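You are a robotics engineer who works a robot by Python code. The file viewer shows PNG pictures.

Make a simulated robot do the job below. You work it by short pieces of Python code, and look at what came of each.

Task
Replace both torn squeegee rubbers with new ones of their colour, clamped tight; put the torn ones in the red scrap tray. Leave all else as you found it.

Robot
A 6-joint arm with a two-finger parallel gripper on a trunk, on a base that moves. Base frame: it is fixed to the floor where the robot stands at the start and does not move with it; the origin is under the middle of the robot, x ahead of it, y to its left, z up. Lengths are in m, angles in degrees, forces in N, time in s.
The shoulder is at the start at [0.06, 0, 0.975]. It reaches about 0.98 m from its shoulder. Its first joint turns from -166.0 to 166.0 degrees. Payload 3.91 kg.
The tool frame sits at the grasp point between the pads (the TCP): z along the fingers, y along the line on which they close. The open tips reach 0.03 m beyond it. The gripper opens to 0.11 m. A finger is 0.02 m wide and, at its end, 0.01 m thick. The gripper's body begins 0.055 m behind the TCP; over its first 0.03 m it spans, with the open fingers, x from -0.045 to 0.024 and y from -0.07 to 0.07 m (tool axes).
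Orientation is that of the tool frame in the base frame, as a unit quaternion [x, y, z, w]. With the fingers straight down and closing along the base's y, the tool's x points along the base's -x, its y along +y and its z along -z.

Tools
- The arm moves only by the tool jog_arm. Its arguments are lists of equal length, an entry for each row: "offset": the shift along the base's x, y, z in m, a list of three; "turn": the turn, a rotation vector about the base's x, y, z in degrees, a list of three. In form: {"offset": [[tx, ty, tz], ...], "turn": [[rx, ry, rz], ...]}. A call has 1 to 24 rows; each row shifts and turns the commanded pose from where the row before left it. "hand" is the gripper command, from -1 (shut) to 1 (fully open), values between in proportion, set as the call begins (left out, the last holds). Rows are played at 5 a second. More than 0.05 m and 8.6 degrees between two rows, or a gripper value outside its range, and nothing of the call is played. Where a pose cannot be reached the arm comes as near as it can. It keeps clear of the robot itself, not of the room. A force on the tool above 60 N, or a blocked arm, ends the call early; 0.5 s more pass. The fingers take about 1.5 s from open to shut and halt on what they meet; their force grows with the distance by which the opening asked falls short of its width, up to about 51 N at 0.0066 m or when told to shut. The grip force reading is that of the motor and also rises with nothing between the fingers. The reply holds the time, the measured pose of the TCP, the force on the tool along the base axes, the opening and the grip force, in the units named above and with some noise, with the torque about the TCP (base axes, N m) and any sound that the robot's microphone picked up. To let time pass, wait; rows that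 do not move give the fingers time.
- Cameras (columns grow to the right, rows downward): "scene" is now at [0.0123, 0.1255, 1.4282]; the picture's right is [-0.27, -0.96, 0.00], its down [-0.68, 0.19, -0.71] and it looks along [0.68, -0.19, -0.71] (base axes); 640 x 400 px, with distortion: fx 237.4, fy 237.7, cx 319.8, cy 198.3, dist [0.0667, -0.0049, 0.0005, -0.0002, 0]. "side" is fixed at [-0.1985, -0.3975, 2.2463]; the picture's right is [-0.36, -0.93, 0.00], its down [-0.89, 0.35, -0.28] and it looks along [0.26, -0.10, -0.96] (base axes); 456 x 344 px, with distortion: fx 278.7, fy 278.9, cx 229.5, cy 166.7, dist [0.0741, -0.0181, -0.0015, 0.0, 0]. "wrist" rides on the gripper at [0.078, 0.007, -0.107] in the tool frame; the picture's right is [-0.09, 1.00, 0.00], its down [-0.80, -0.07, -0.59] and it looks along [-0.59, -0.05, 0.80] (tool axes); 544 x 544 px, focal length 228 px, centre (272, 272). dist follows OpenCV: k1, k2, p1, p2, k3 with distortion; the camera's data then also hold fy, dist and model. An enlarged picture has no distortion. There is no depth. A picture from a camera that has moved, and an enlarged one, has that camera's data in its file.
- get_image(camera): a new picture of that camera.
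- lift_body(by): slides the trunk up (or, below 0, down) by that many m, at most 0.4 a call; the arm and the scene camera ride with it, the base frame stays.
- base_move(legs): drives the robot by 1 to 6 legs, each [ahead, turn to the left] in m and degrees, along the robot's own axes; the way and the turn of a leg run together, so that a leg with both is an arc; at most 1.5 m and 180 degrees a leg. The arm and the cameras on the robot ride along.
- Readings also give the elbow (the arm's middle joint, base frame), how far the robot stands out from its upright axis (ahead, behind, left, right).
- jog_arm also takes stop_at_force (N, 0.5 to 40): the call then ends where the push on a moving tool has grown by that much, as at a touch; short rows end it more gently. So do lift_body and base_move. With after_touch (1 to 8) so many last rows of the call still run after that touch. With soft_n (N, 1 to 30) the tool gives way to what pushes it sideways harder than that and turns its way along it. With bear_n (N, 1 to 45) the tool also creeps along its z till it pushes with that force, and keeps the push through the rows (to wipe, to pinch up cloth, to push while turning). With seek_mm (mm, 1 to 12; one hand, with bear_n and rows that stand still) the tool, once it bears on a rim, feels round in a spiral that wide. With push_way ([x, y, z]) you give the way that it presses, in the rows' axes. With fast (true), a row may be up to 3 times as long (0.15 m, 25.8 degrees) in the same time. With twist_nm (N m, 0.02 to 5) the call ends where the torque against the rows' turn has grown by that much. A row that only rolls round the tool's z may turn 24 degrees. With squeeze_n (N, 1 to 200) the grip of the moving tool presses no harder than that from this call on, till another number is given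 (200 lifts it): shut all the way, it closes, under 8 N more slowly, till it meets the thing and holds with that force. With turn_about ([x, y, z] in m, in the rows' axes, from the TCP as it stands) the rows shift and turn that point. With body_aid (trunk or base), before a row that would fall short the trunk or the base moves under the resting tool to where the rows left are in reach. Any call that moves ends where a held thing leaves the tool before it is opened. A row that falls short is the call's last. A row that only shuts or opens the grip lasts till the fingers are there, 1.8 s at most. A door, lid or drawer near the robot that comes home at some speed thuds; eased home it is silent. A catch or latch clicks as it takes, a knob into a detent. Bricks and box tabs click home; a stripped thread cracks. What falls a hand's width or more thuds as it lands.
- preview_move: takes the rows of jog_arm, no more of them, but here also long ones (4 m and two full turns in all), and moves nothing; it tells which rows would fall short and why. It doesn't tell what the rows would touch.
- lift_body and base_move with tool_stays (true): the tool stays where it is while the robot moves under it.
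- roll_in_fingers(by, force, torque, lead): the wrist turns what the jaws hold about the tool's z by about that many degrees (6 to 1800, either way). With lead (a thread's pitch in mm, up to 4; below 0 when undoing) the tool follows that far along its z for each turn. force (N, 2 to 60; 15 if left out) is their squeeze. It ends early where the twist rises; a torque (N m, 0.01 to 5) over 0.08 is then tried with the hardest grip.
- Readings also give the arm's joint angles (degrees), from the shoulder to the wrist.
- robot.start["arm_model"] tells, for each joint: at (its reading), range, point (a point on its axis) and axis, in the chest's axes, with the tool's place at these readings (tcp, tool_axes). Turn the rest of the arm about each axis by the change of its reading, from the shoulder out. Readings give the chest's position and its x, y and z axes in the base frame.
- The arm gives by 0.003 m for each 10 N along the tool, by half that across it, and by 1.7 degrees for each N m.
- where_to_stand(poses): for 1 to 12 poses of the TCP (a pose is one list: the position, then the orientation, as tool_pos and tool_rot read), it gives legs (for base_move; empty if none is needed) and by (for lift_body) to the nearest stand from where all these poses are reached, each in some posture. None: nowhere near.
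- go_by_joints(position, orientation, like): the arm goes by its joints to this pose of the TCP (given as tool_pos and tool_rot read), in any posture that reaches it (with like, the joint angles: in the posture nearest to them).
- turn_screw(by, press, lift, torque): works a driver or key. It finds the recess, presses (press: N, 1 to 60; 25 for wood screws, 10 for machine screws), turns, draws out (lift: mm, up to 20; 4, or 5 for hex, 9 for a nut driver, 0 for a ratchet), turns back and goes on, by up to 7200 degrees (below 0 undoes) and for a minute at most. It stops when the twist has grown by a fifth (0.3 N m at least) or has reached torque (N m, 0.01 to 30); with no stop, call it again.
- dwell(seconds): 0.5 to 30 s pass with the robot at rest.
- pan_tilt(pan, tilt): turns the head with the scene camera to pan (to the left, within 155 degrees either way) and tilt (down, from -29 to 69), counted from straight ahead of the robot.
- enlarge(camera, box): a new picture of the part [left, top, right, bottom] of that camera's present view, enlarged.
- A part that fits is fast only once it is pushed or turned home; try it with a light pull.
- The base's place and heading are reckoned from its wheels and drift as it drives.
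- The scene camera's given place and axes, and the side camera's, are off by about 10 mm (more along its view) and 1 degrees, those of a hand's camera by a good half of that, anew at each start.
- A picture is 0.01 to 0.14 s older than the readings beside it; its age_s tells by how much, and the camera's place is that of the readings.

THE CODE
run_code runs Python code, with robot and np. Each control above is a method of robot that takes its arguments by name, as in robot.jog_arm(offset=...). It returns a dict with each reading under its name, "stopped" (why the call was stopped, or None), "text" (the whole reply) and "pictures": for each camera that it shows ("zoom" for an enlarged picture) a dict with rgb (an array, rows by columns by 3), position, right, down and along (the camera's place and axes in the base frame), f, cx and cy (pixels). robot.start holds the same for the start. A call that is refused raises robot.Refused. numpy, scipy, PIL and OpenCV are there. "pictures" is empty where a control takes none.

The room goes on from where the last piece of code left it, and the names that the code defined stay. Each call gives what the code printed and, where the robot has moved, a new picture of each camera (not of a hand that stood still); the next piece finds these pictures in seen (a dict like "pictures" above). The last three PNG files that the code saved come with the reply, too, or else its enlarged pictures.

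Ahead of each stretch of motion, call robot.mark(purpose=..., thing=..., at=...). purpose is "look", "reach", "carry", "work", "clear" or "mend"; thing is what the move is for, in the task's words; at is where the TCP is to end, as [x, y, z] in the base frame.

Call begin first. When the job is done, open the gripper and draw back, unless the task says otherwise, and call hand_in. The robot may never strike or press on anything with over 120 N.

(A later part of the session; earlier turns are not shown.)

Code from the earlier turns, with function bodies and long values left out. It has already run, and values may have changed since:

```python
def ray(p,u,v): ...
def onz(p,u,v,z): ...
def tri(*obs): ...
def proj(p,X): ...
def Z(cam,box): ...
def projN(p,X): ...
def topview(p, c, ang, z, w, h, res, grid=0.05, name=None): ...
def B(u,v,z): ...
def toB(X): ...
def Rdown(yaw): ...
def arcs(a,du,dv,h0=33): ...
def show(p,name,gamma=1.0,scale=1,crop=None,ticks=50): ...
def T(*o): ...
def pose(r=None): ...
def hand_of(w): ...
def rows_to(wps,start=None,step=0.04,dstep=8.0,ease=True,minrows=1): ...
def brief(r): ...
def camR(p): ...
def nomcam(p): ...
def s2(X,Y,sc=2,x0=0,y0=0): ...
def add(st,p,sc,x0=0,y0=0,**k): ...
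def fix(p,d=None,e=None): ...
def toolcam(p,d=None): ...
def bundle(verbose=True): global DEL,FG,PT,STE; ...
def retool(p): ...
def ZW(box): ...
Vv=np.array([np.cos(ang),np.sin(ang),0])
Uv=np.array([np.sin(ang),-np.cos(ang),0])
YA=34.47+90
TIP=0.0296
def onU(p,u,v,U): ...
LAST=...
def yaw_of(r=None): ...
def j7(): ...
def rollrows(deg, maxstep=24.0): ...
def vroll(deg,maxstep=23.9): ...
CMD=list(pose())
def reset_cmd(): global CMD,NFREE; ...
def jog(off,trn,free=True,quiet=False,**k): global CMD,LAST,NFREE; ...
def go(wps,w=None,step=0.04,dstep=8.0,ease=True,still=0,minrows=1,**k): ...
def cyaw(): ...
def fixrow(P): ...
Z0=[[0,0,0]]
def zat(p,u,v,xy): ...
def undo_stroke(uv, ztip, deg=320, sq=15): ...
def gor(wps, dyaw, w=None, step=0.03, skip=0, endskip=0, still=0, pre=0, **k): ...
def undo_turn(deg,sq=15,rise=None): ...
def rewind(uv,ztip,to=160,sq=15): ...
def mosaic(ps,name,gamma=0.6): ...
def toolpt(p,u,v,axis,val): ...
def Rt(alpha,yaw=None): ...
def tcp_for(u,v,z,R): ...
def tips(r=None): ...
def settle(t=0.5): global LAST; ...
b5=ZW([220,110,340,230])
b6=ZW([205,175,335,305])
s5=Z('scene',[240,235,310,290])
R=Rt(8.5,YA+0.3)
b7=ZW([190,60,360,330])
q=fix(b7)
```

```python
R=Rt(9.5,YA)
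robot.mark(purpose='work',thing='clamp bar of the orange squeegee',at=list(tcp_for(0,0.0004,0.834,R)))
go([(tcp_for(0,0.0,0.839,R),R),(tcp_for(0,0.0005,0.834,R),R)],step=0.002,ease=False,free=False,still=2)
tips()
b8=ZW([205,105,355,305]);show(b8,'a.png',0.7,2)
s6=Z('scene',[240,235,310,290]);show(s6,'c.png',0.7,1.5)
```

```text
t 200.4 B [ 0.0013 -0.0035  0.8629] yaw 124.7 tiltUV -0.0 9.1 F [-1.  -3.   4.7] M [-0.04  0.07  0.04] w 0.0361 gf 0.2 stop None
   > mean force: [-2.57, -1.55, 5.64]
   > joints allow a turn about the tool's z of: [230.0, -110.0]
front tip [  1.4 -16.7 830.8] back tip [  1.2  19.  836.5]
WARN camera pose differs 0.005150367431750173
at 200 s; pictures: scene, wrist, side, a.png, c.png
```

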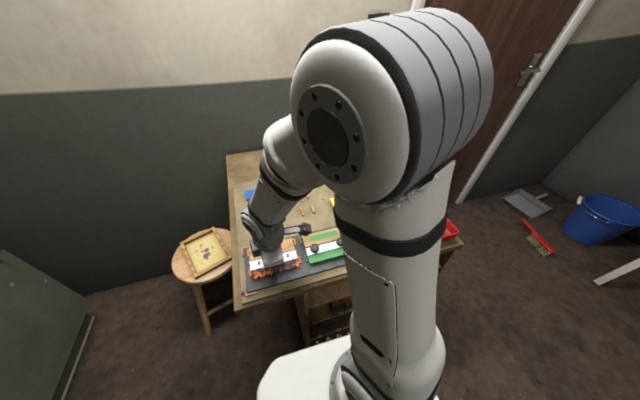

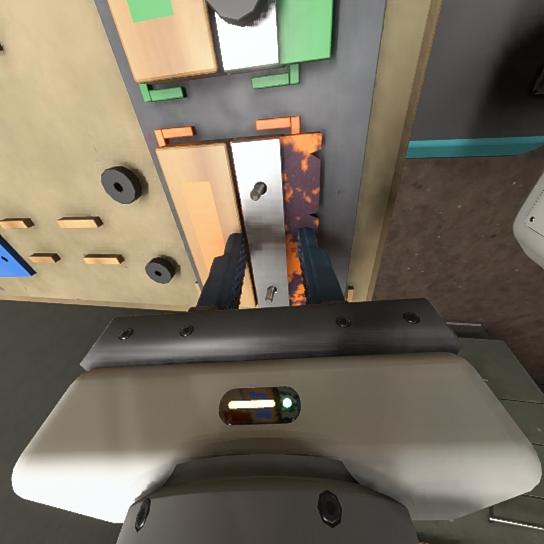

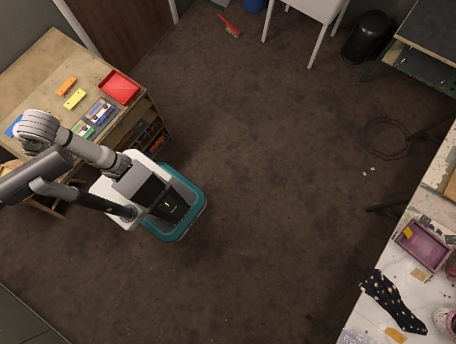

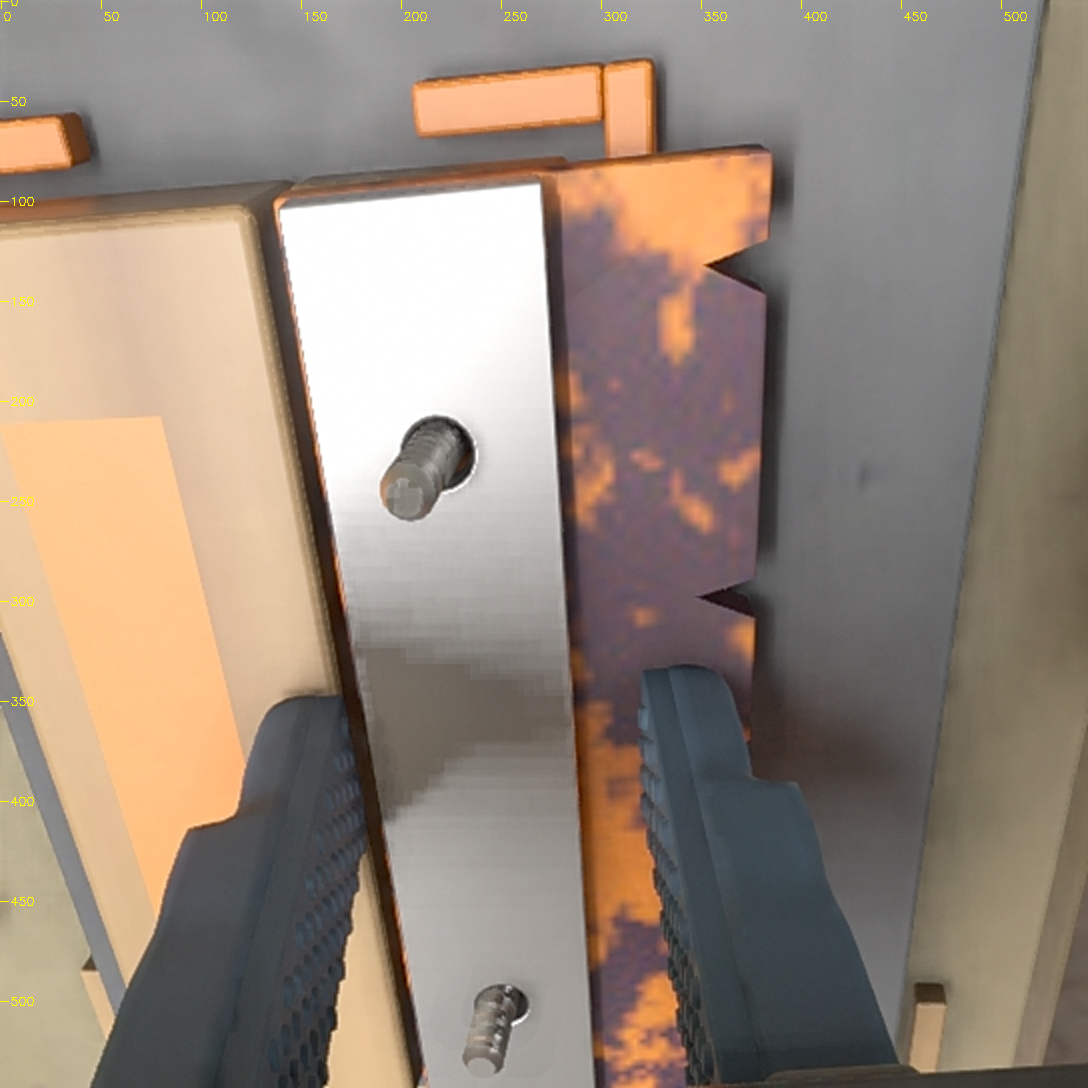

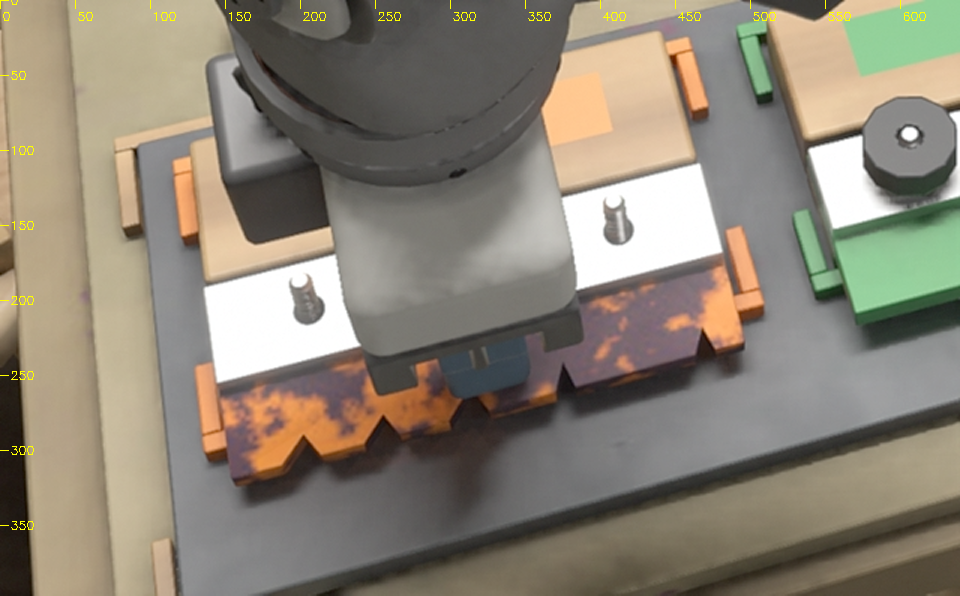

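```python
print(toB(b8['pos0']),toB(b8['position']))
jog(Z0*2,Z0*2,hand=hand_of(0.021),squeeze_n=7,free=False)
tips()
b9=ZW([205,105,355,305]);show(b9,'a.png',0.7,2)
s7=Z('scene',[240,235,310,290]);show(s7,'c.png',0.7,1.5)
```

```text
[ 0.0755 -0.0276  0.9709] [ 0.0798 -0.0275  0.968 ]
t 202.5 B [ 0.0002 -0.0035  0.865 ] yaw 124.1 tiltUV -0.1 9.5 F [0.6 0.8 6.9] M [-0.03 -0.06  0.02] w 0.0257 gf 5.6 stop None
   > mean force: [-0.66, -0.12, 6.38]
   > joints allow a turn about the tool's z of: [230.0, -110.0]
front tip [  0.1 -11.3 833.7] back tip [  0.3  14.1 837.9]
at 203 s; pictures: scene, wrist, side, a.png, c.png
```

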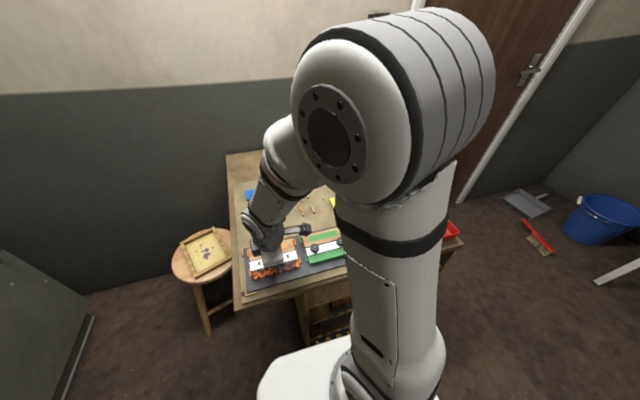

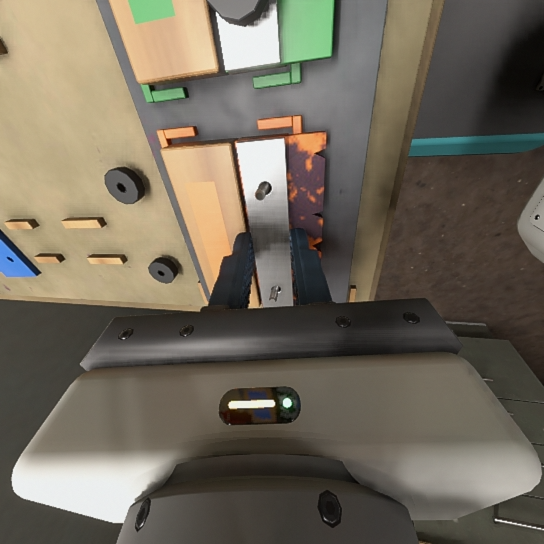

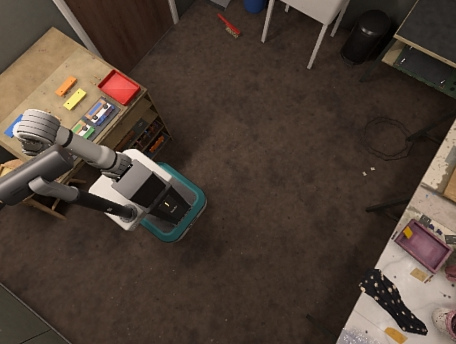

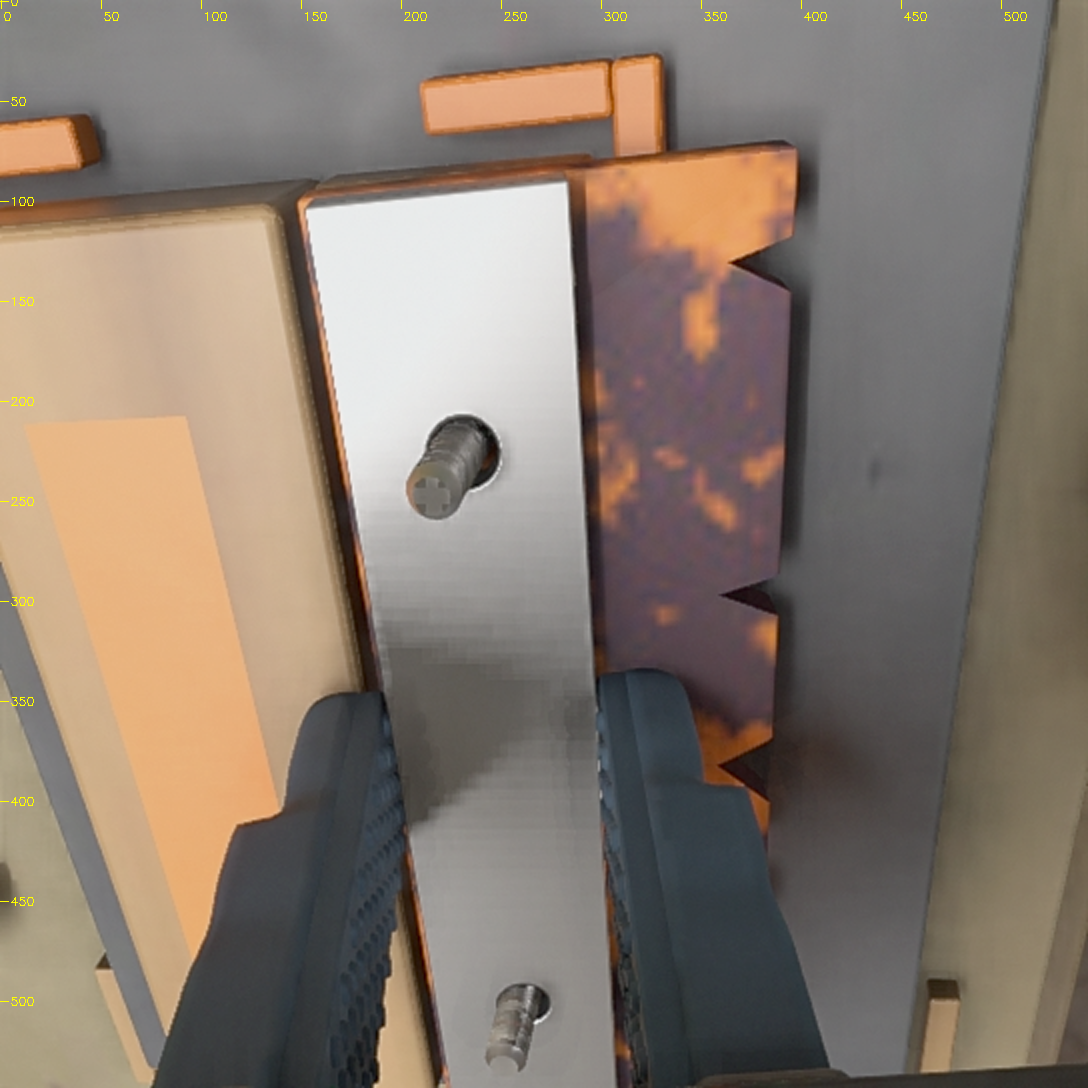

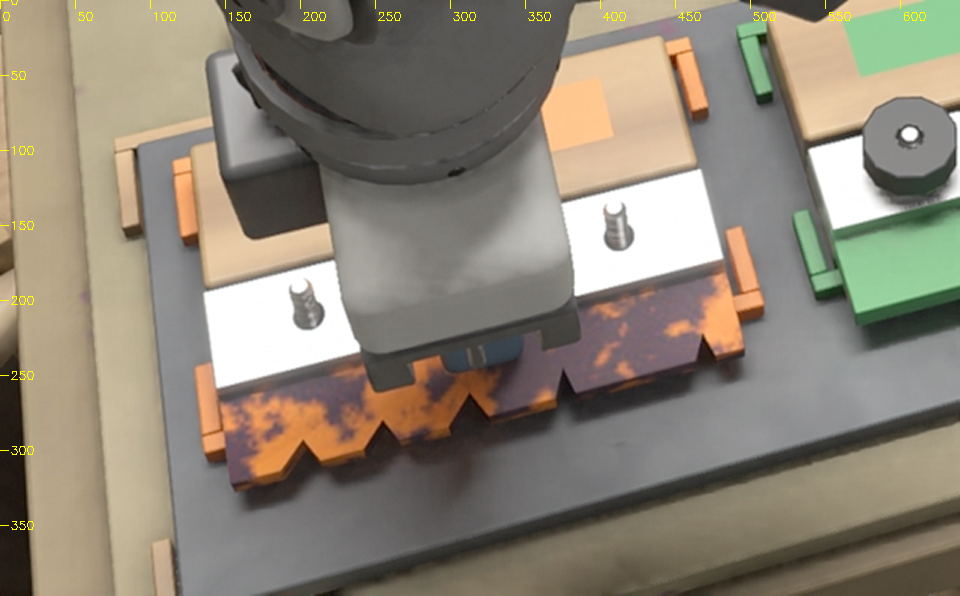

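```python
q=fix(b9)
SR=toB(onz(q,*s2(431,494),0.8533));SL=toB(onz(q,*s2(505,1062),0.8533));print(SR,SL,toB(onz(q,*s2(664,55),0.8232)))
robot.mark(purpose='carry',thing='clamp bar of the orange squeegee',at=list(B(-0.012,0.17,0.85)))
R=Rt(1,YA)
vc=0.0012
jog(Z0,Z0,hand=-1,squeeze_n=11,free=False,quiet=True)
go([(tcp_for(0,vc,0.8375,Rt(8)),Rt(8)),(tcp_for(0,vc,0.841,R),R),(tcp_for(0,vc,0.846,R),R)],step=0.003,dstep=3.5,ease=False,free=False,stop_at_force=14,still=2)
tips()
b10=ZW([205,105,355,305]);show(b10,'a.png',0.7,2)
```

```text
[0.0397 0.0013 0.8533] [-0.0391  0.0014  0.8533] [ 0.0725 -0.0206  0.8232]
t 204.7 B [-0.0001  0.001   0.8756] yaw 124.2 tiltUV 0.1 0.7 F [-0.6 -0.2 -1.2] M [-0.01 -0.02  0.03] w 0.0254 gf 9.7 stop None
   > mean force: [0.06, -0.28, -0.61]
   > joints allow a turn about the tool's z of: [240.0, -100.0]
front tip [ -0.1 -11.4 845.8] back tip [  0.   14.  846.2]
at 205 s; pictures: scene, wrist, side, a.png
```

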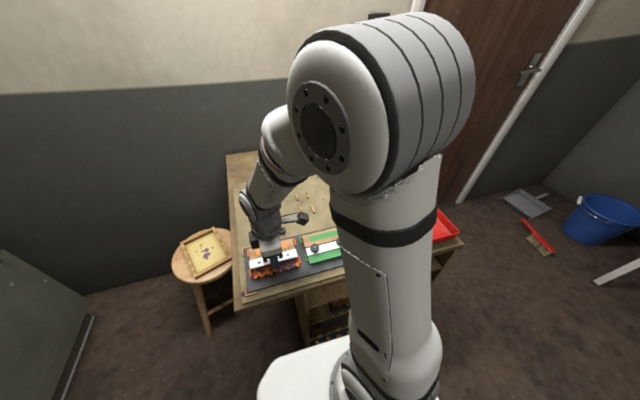

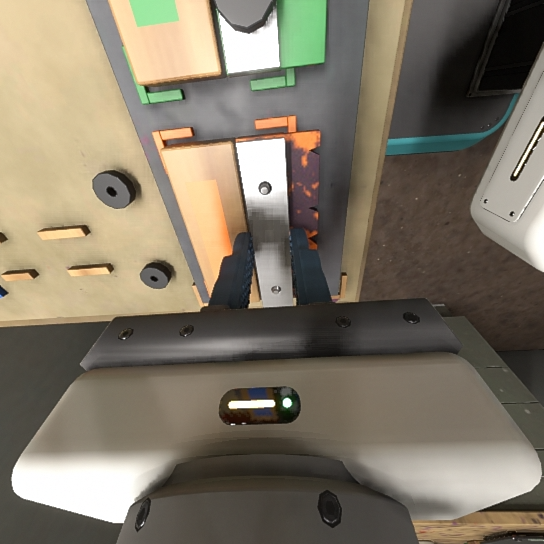

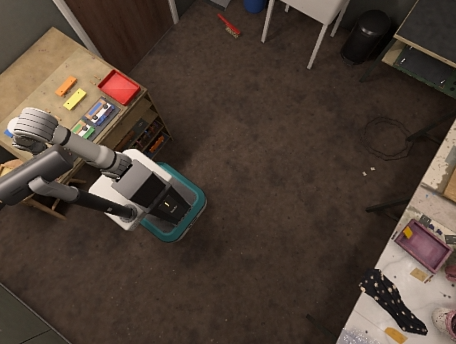

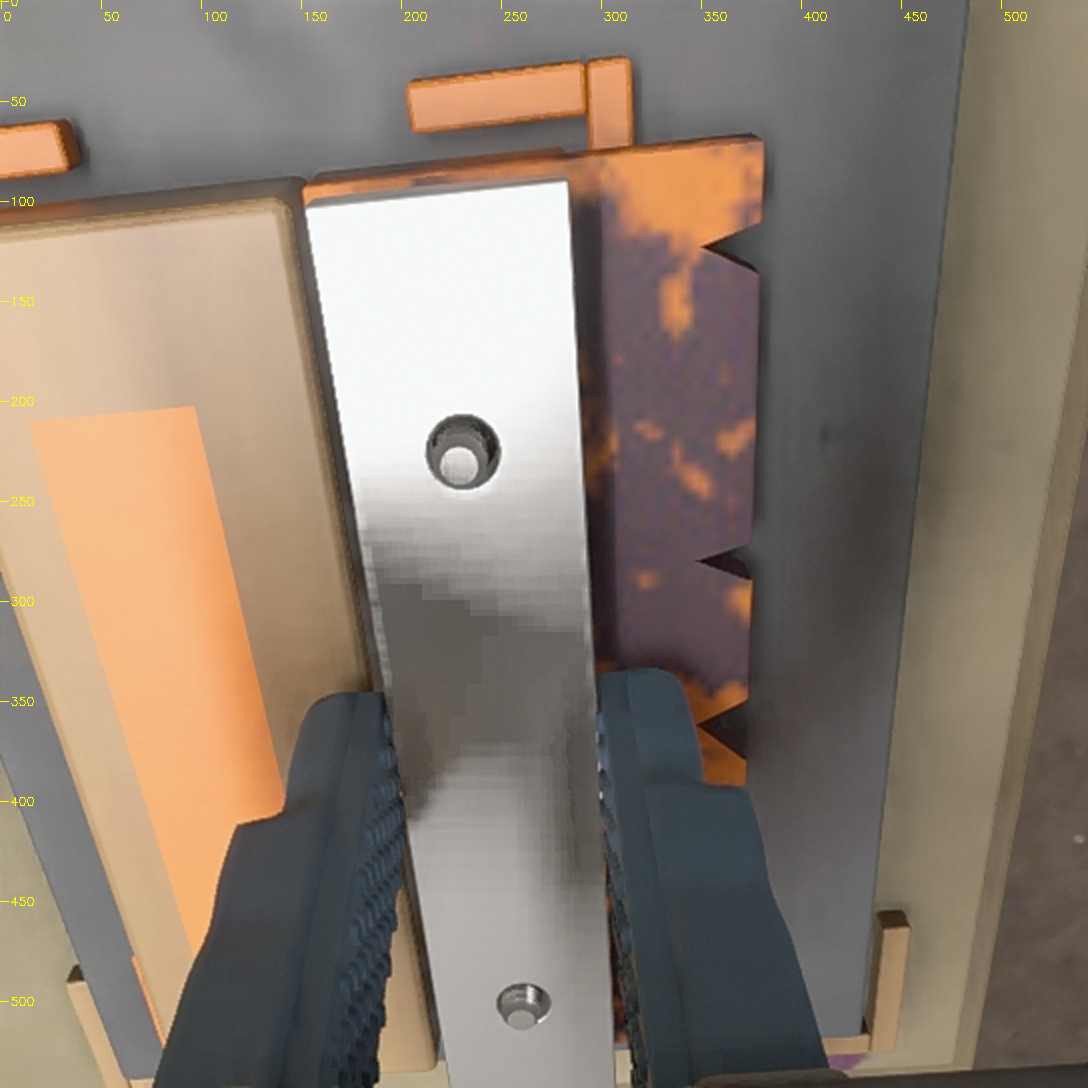

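```python
b11=ZW([0,190,140,330]);show(b11,'a.png',0.7,2)
```

```text
at 205 s; pictures: a.png
```

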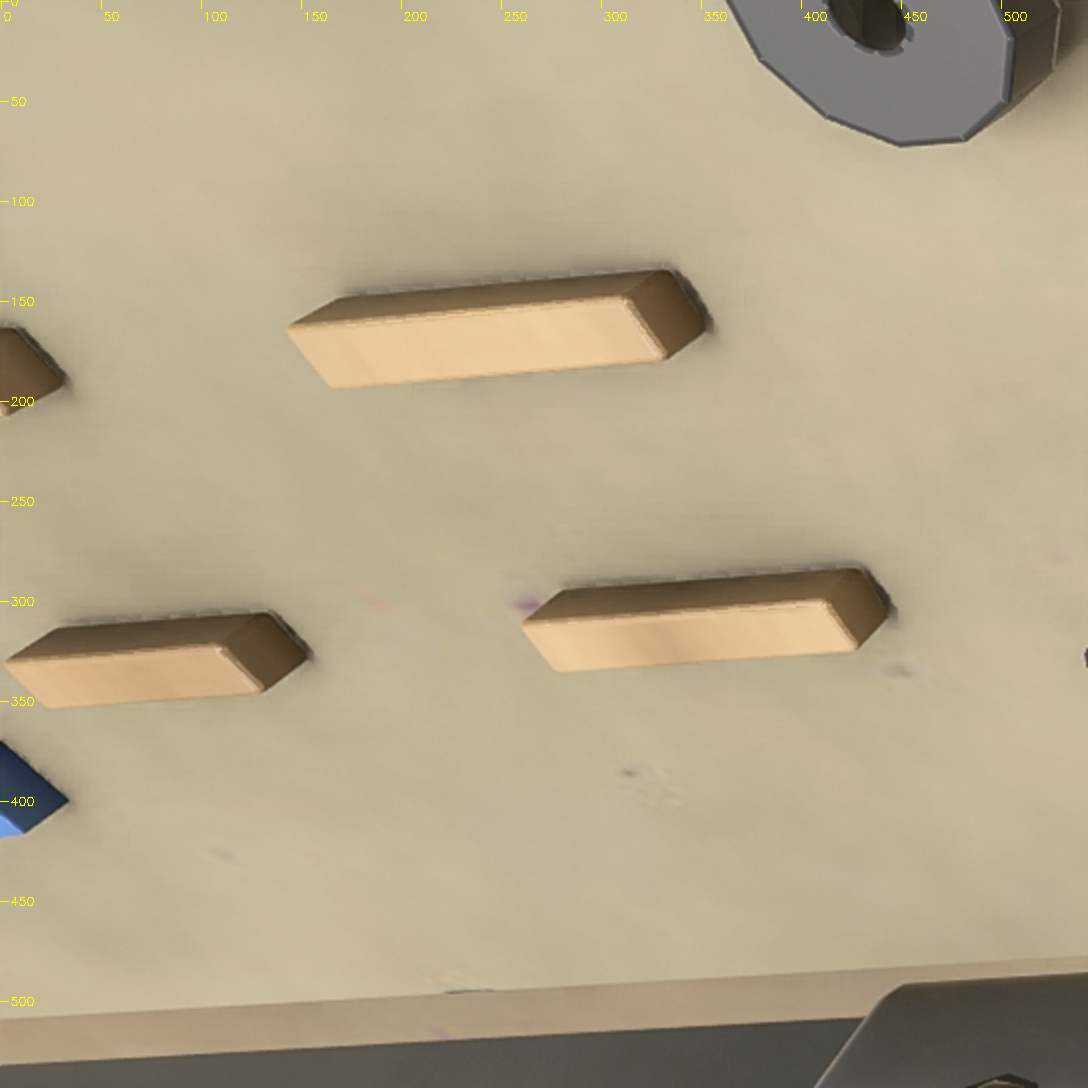

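```python
q=fix(b11)
b=onz(q,*s2(709,326),0.8095);print(toB(b),zat(q,*s2(665,359),b))
b=onz(q,*s2(890,608),0.8095);print(toB(b),zat(q,*s2(856,650),b))
for uv in [(288,326),(625,296),(665,359),(332,388),(522,622),(822,600),(856,650),(556,671),(6,661),(220,646),(262,691),(48,708),(25,833)]:
    print(toB(onz(q,*s2(*uv),0.8175))*1000)
```

```text
[0.0041 0.1599 0.8095] 0.8170991744988197
[-0.0352  0.1595  0.8095] 0.8176938343279986
[ 11.5239 198.2191 817.5   ]
[ 11.5999 159.368  817.5   ]
[  4.101  159.4894 817.5   ]
[  3.989  198.7406 817.5   ]
[-28.2195 198.0121 817.5   ]
[-28.2327 159.5308 817.5   ]
[-35.7799 159.3643 817.5   ]
[-35.7147 198.5667 817.5   ]
[-28.365  266.6675 817.5   ]
[-28.4736 237.9547 817.5   ]
[-35.5618 237.8744 817.5   ]
[-35.8193 267.4086 817.5   ]
[-55.6934 287.9349 817.5   ]
at 205 s; pictures: none, as the robot has not moved
```

```python
R=Rt(0)
go([(tcp_for(0,vc,0.865,R),R),(tcp_for(-0.002,0.02,0.872,R),R),(tcp_for(-0.012,0.16,0.86,R),R),(tcp_for(-0.012,0.179,0.845,R),R),(tcp_for(-0.012,0.179,0.824,R),R)],step=0.025)
go([(tcp_for(-0.012,0.179,0.814,R),R)],step=0.002,ease=False,stop_at_force=2.5,free=False)
tips()
b12=ZW([205,105,355,305]);show(b12,'a.png',0.7,2)
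```

```text
t 207.3 B [-0.0122  0.1804  0.8526] yaw 124.3 tiltUV 0.2 -0.1 F [-0.1 -0.8 -0.7] M [-0.01 -0.04  0.03] w 0.0254 gf 9.3 stop None
   > joints allow a turn about the tool's z of: [240.0, -100.0]
t 208.8 B [-0.0107  0.1804  0.8482] yaw 124.3 tiltUV 0.2 -0.1 F [ 0.3 -1.   1.5] M [ 0.01  0.03 -0.02] w 0.0254 gf 9.3 stop stopped in row 5: the force on the tool changed by as much as was asked; the commanded pose now lies on the row's line, as far along as the tool got
   > joints allow a turn about the tool's z of: [240.0, -90.0]
   > stopped in row 5: the force on the tool changed by as much as was asked; the commanded pose now lies on the row's line, as far along as the tool got
front tip [-10.6 167.7 818.6] back tip [-10.5 193.1 818.6]
at 209 s; pictures: scene, wrist, side, a.png
```

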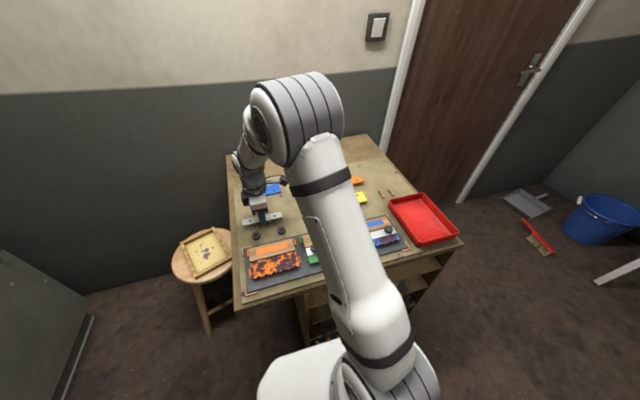

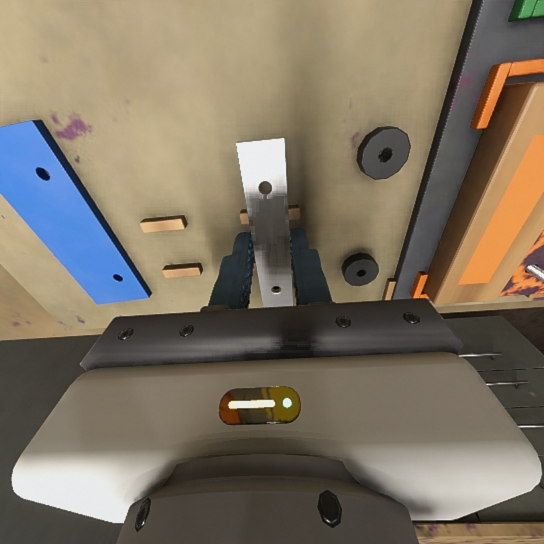

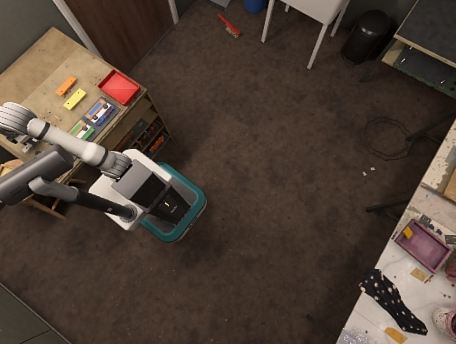

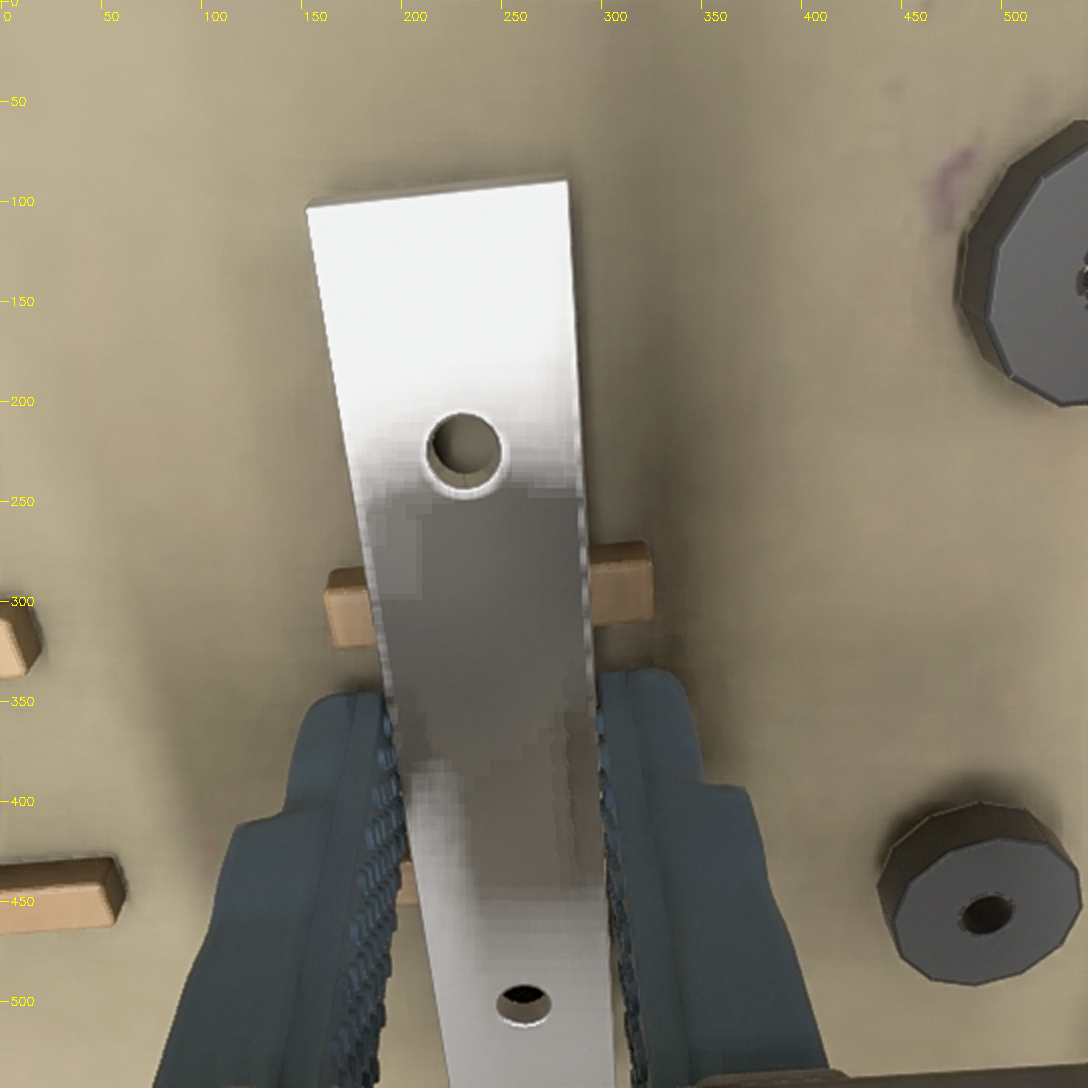

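```python
BAR_O=toB(LAST['tool_pos'])
nb1=ZW([0,110,170,310]);show(nb1,'a.png',0.7,2)
robot.mark(purpose='clear',thing='clamp bar of the orange squeegee',at=list(B(-0.011,0.18,0.88)))
jog(Z0*2,Z0*2,hand=hand_of(0.053),free=False,quiet=True)
def front_at(u,vf,zf,alpha,w,yaw=None):
    # TCP that puts the front pad's tip edge at (vf,zf)
    a=np.radians(alpha);R=Rt(alpha,yaw)
    return tcp_for(u,vf+w/2*np.cos(a),zf+w/2*np.sin(a),R),R
robot.mark(purpose='reach',thing='torn orange rubber',at=list(front_at(0.003,-0.036,0.828,15.5,0.053)[0]))
go([(B(-0.011,0.178,0.885),None),(tcp_for(-0.005,0.10,0.875,Rt(6)),Rt(6)),front_at(0.003,-0.03,0.862,15.5,0.053),front_at(0.003,-0.037,0.84,15.5,0.053)],step=0.03,still=3)
tips();print(LAST['joint angles'])
c1=ZW([190,100,380,320]);show(c1,'b.png',0.7,2)
```

```text
t 212.4 B [ 0.0019 -0.0197  0.8768] yaw 124.7 tiltUV -0.3 15.4 F [-0.   0.6 -0.3] M [-0.01  0.01  0.  ] w 0.0532 gf 0.0 stop None
   > mean force: [0.09, 0.29, -0.17]
   > joints allow a turn about the tool's z of: [210.0, -130.0]
front tip [  1.8 -37.5 841.2] back tip [  1.7  13.8 855.3]
[-29.3, 4.1, 0.0, 144.8, -22.0, 18.4, -42.5]
at 212 s; pictures: scene, wrist, side, a.png, b.png
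```

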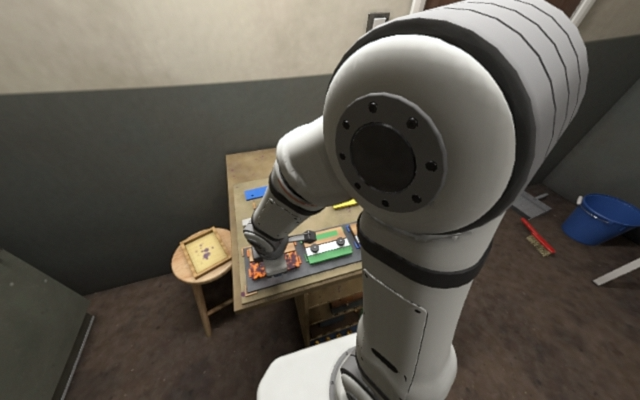

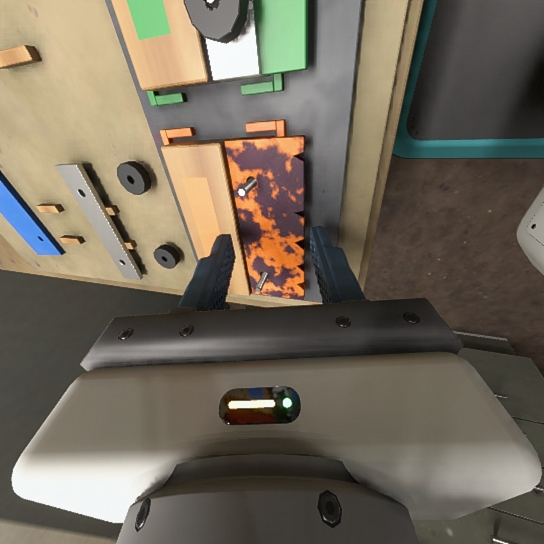

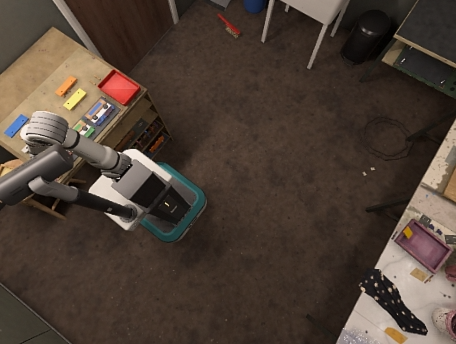

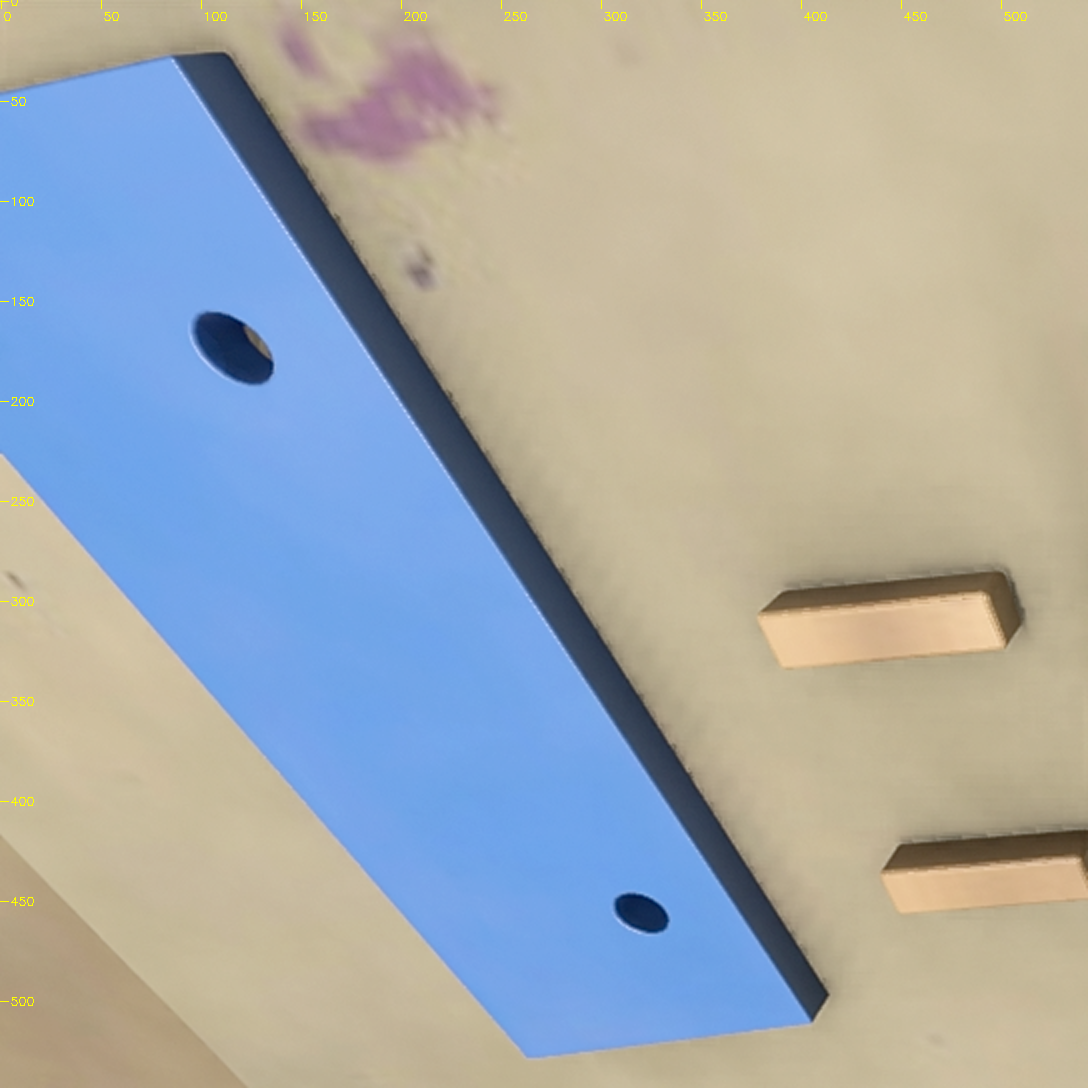

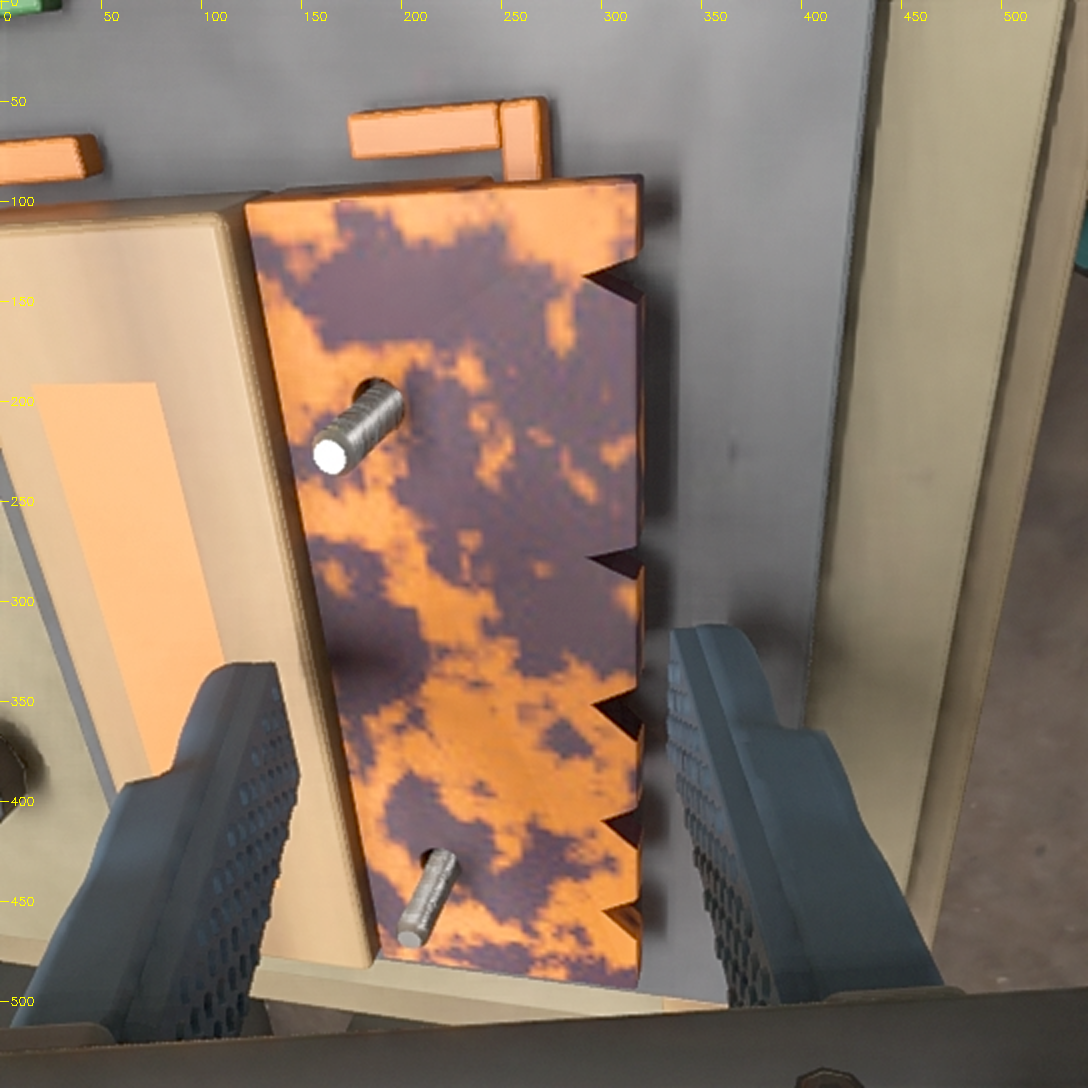

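```python
q=fix(c1)
for n,uv,z in [('rBR',(246,204),0.833),('rFR',(637,181),0.833),('rFL',(637,988),0.833),('rBL',(381,958),0.833),('SR',(329,457),0.8533),('SL',(409,939),0.8533),('lFR',(156,382),0.8386),('n1',(583,276),0.833),('loc',(547,97),0.8232)]:
    print(n,toB(onz(q,*s2(*uv),z))*1000)
q=fix(nb1)
b=onz(q,*s2(829,994),0.8095);zt=zat(q,*s2(812,1021),b);print(toB(b),zt)
NB={n:toB(onz(q,*s2(*uv),0.8163)) for n,uv in dict(FR=(171,57),FL=(812,1021),BL=(528,1058),hR=(232,348),hL=(641,913)).items()};print(NB)
c=onz(q,*s2(232,348),0.8163)
print([round(np.linalg.norm(onz(q,*s2(*uv),0.8163)-c)*2000,1) for uv in [(210,311),(191,332),(255,385),(274,366),(245,322),(215,370)]])
```

```text
rBR [ 64.1925  17.3439 833.    ]
rFR [ 63.9978 -32.5063 833.    ]
rFL [-65.1882 -31.897  833.    ]
rBL [-65.85   18.614 833.   ]
SR [ 39.0224   2.4371 853.3   ]
SL [-40.5247   2.6084 853.3   ]
lFR [ 44.3189  33.0837 838.6   ]
n1 [ 54.283  -25.8387 833.    ]
loc [ 72.1795 -20.0559 823.2   ]
[-0.0556  0.2907  0.8095] 0.8159003929920832
{'FR': array([0.0733, 0.2997, 0.8163]), 'FL': array([-0.0553,  0.2904,  0.8163]), 'BL': array([-0.0588,  0.3396,  0.8163]), 'hR': array([0.0477, 0.3123, 0.8163]), 'hL': array([-0.032 ,  0.3066,  0.8163])}
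[np.float64(7.6), np.float64(7.7), np.float64(7.8), np.float64(8.0), np.float64(8.0), np.float64(8.0)]
at 212 s; pictures: none, as the robot has not moved
```

```python
robot.mark(purpose='work',thing='torn orange rubber',at=list(front_at(0.003,-0.031,0.823,15.5,0.053)[0]))
go([front_at(0.003,-0.036,0.8295,15.5,0.053),front_at(0.003,-0.0305,0.8285,15.5,0.053)],step=0.004,ease=False,still=3,free=False)
tips()
c2=ZW([190,100,380,320]);show(c2,'b.png',0.7,2)
```

```text
t 214.1 B [ 0.0026 -0.0131  0.8634] yaw 124.3 tiltUV 0.2 15.8 F [ 0.  -1.2 -0.9] M [-0.03  0.01  0.03] w 0.0534 gf 0.2 stop None
   > mean force: [-0.68, -0.7, -0.33]
   > joints allow a turn about the tool's z of: [210.0, -130.0]
front tip [  2.6 -30.8 827.7] back tip [  2.7  20.6 842.2]
at 214 s; pictures: scene, wrist, side, b.png
```

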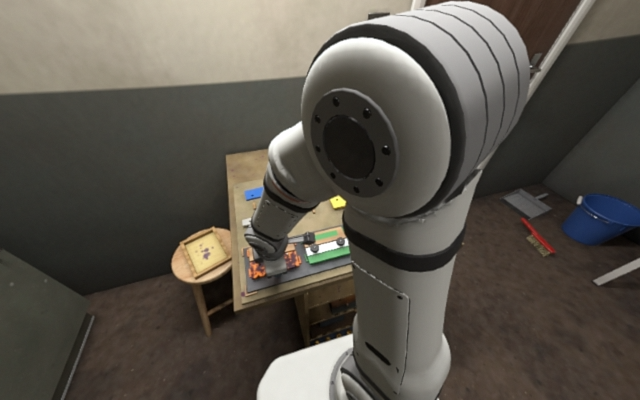

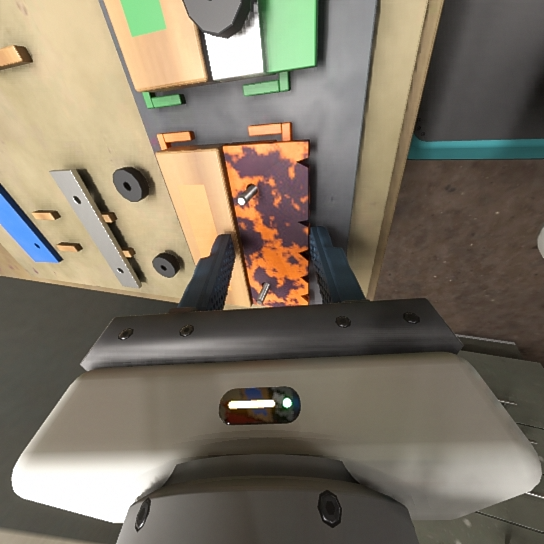

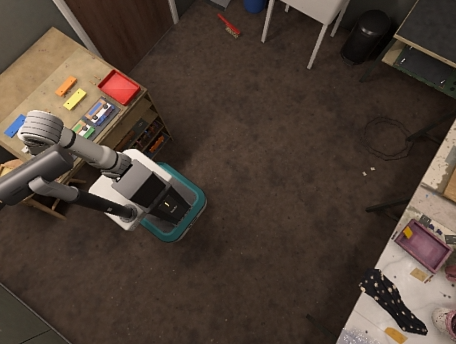

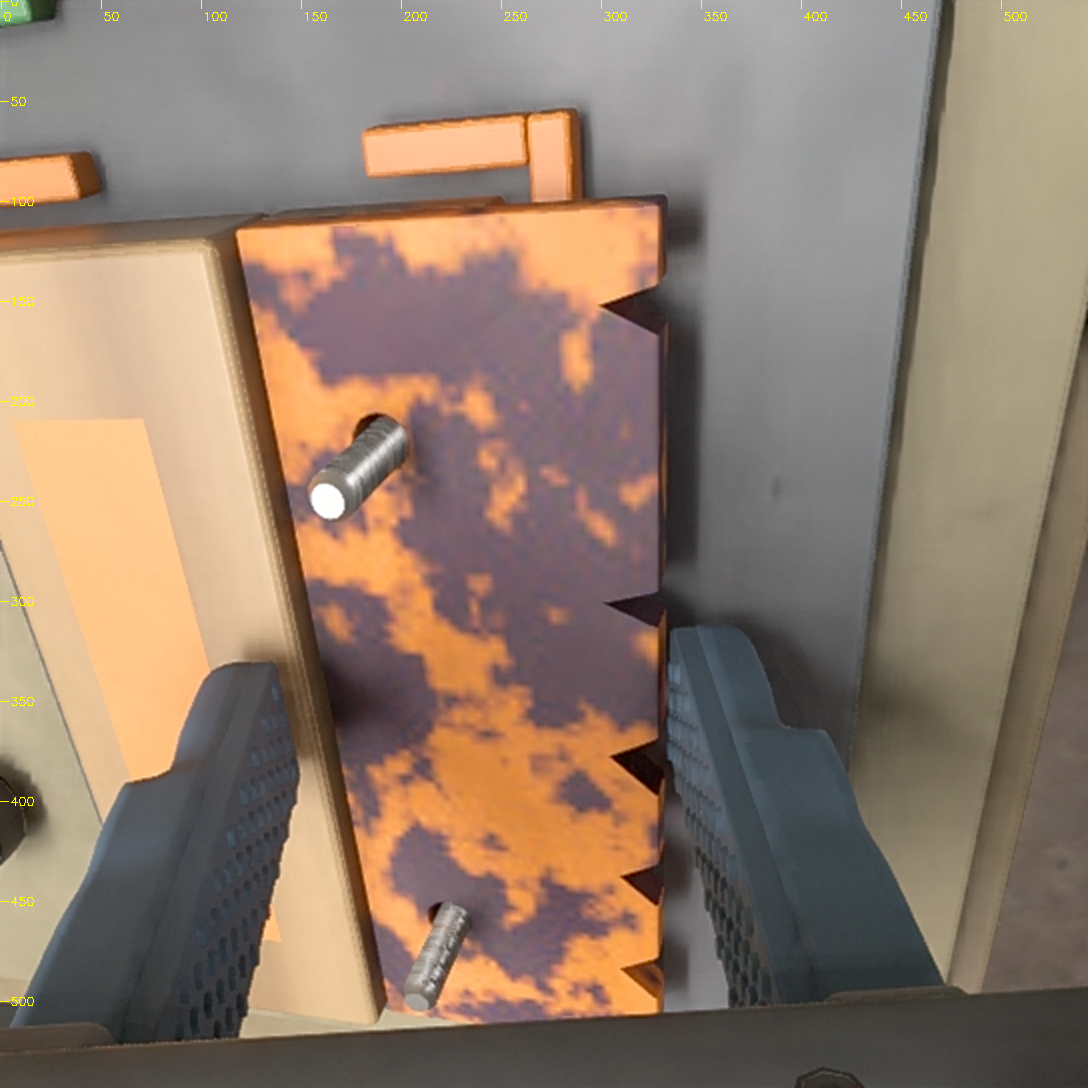

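```python
def mv(du,dv,dz): return (du*Uv+dv*Vv+np.array([0,0,dz])).tolist()
jog([mv(0,0.0010,0),mv(0,0.0002,-0.0018),mv(0,0.0002,-0.0018),mv(0,0,-0.002)]+Z0*3,Z0*7,free=False)
tips()
c3=ZW([190,100,380,320]);show(c3,'b.png',0.7,2)
s8=Z('scene',[240,235,310,290]);show(s8,'c.png',0.7,1.5)
```

```text
t 215.6 B [ 0.0037 -0.0131  0.8592] yaw 124.4 tiltUV -0.1 16.0 F [-1.  -3.6  4.9] M [ 0.09 -0.   -0.01] w 0.0539 gf 1.7 stop None
   > mean force: [-3.66, -1.08, 5.54]
   > joints allow a turn about the tool's z of: [210.0, -130.0]
front tip [  3.6 -30.8 823.3] back tip [  3.7  21.  838.2]
WARN camera pose differs 0.003249020351262277
at 216 s; pictures: scene, wrist, side, b.png, c.png
```

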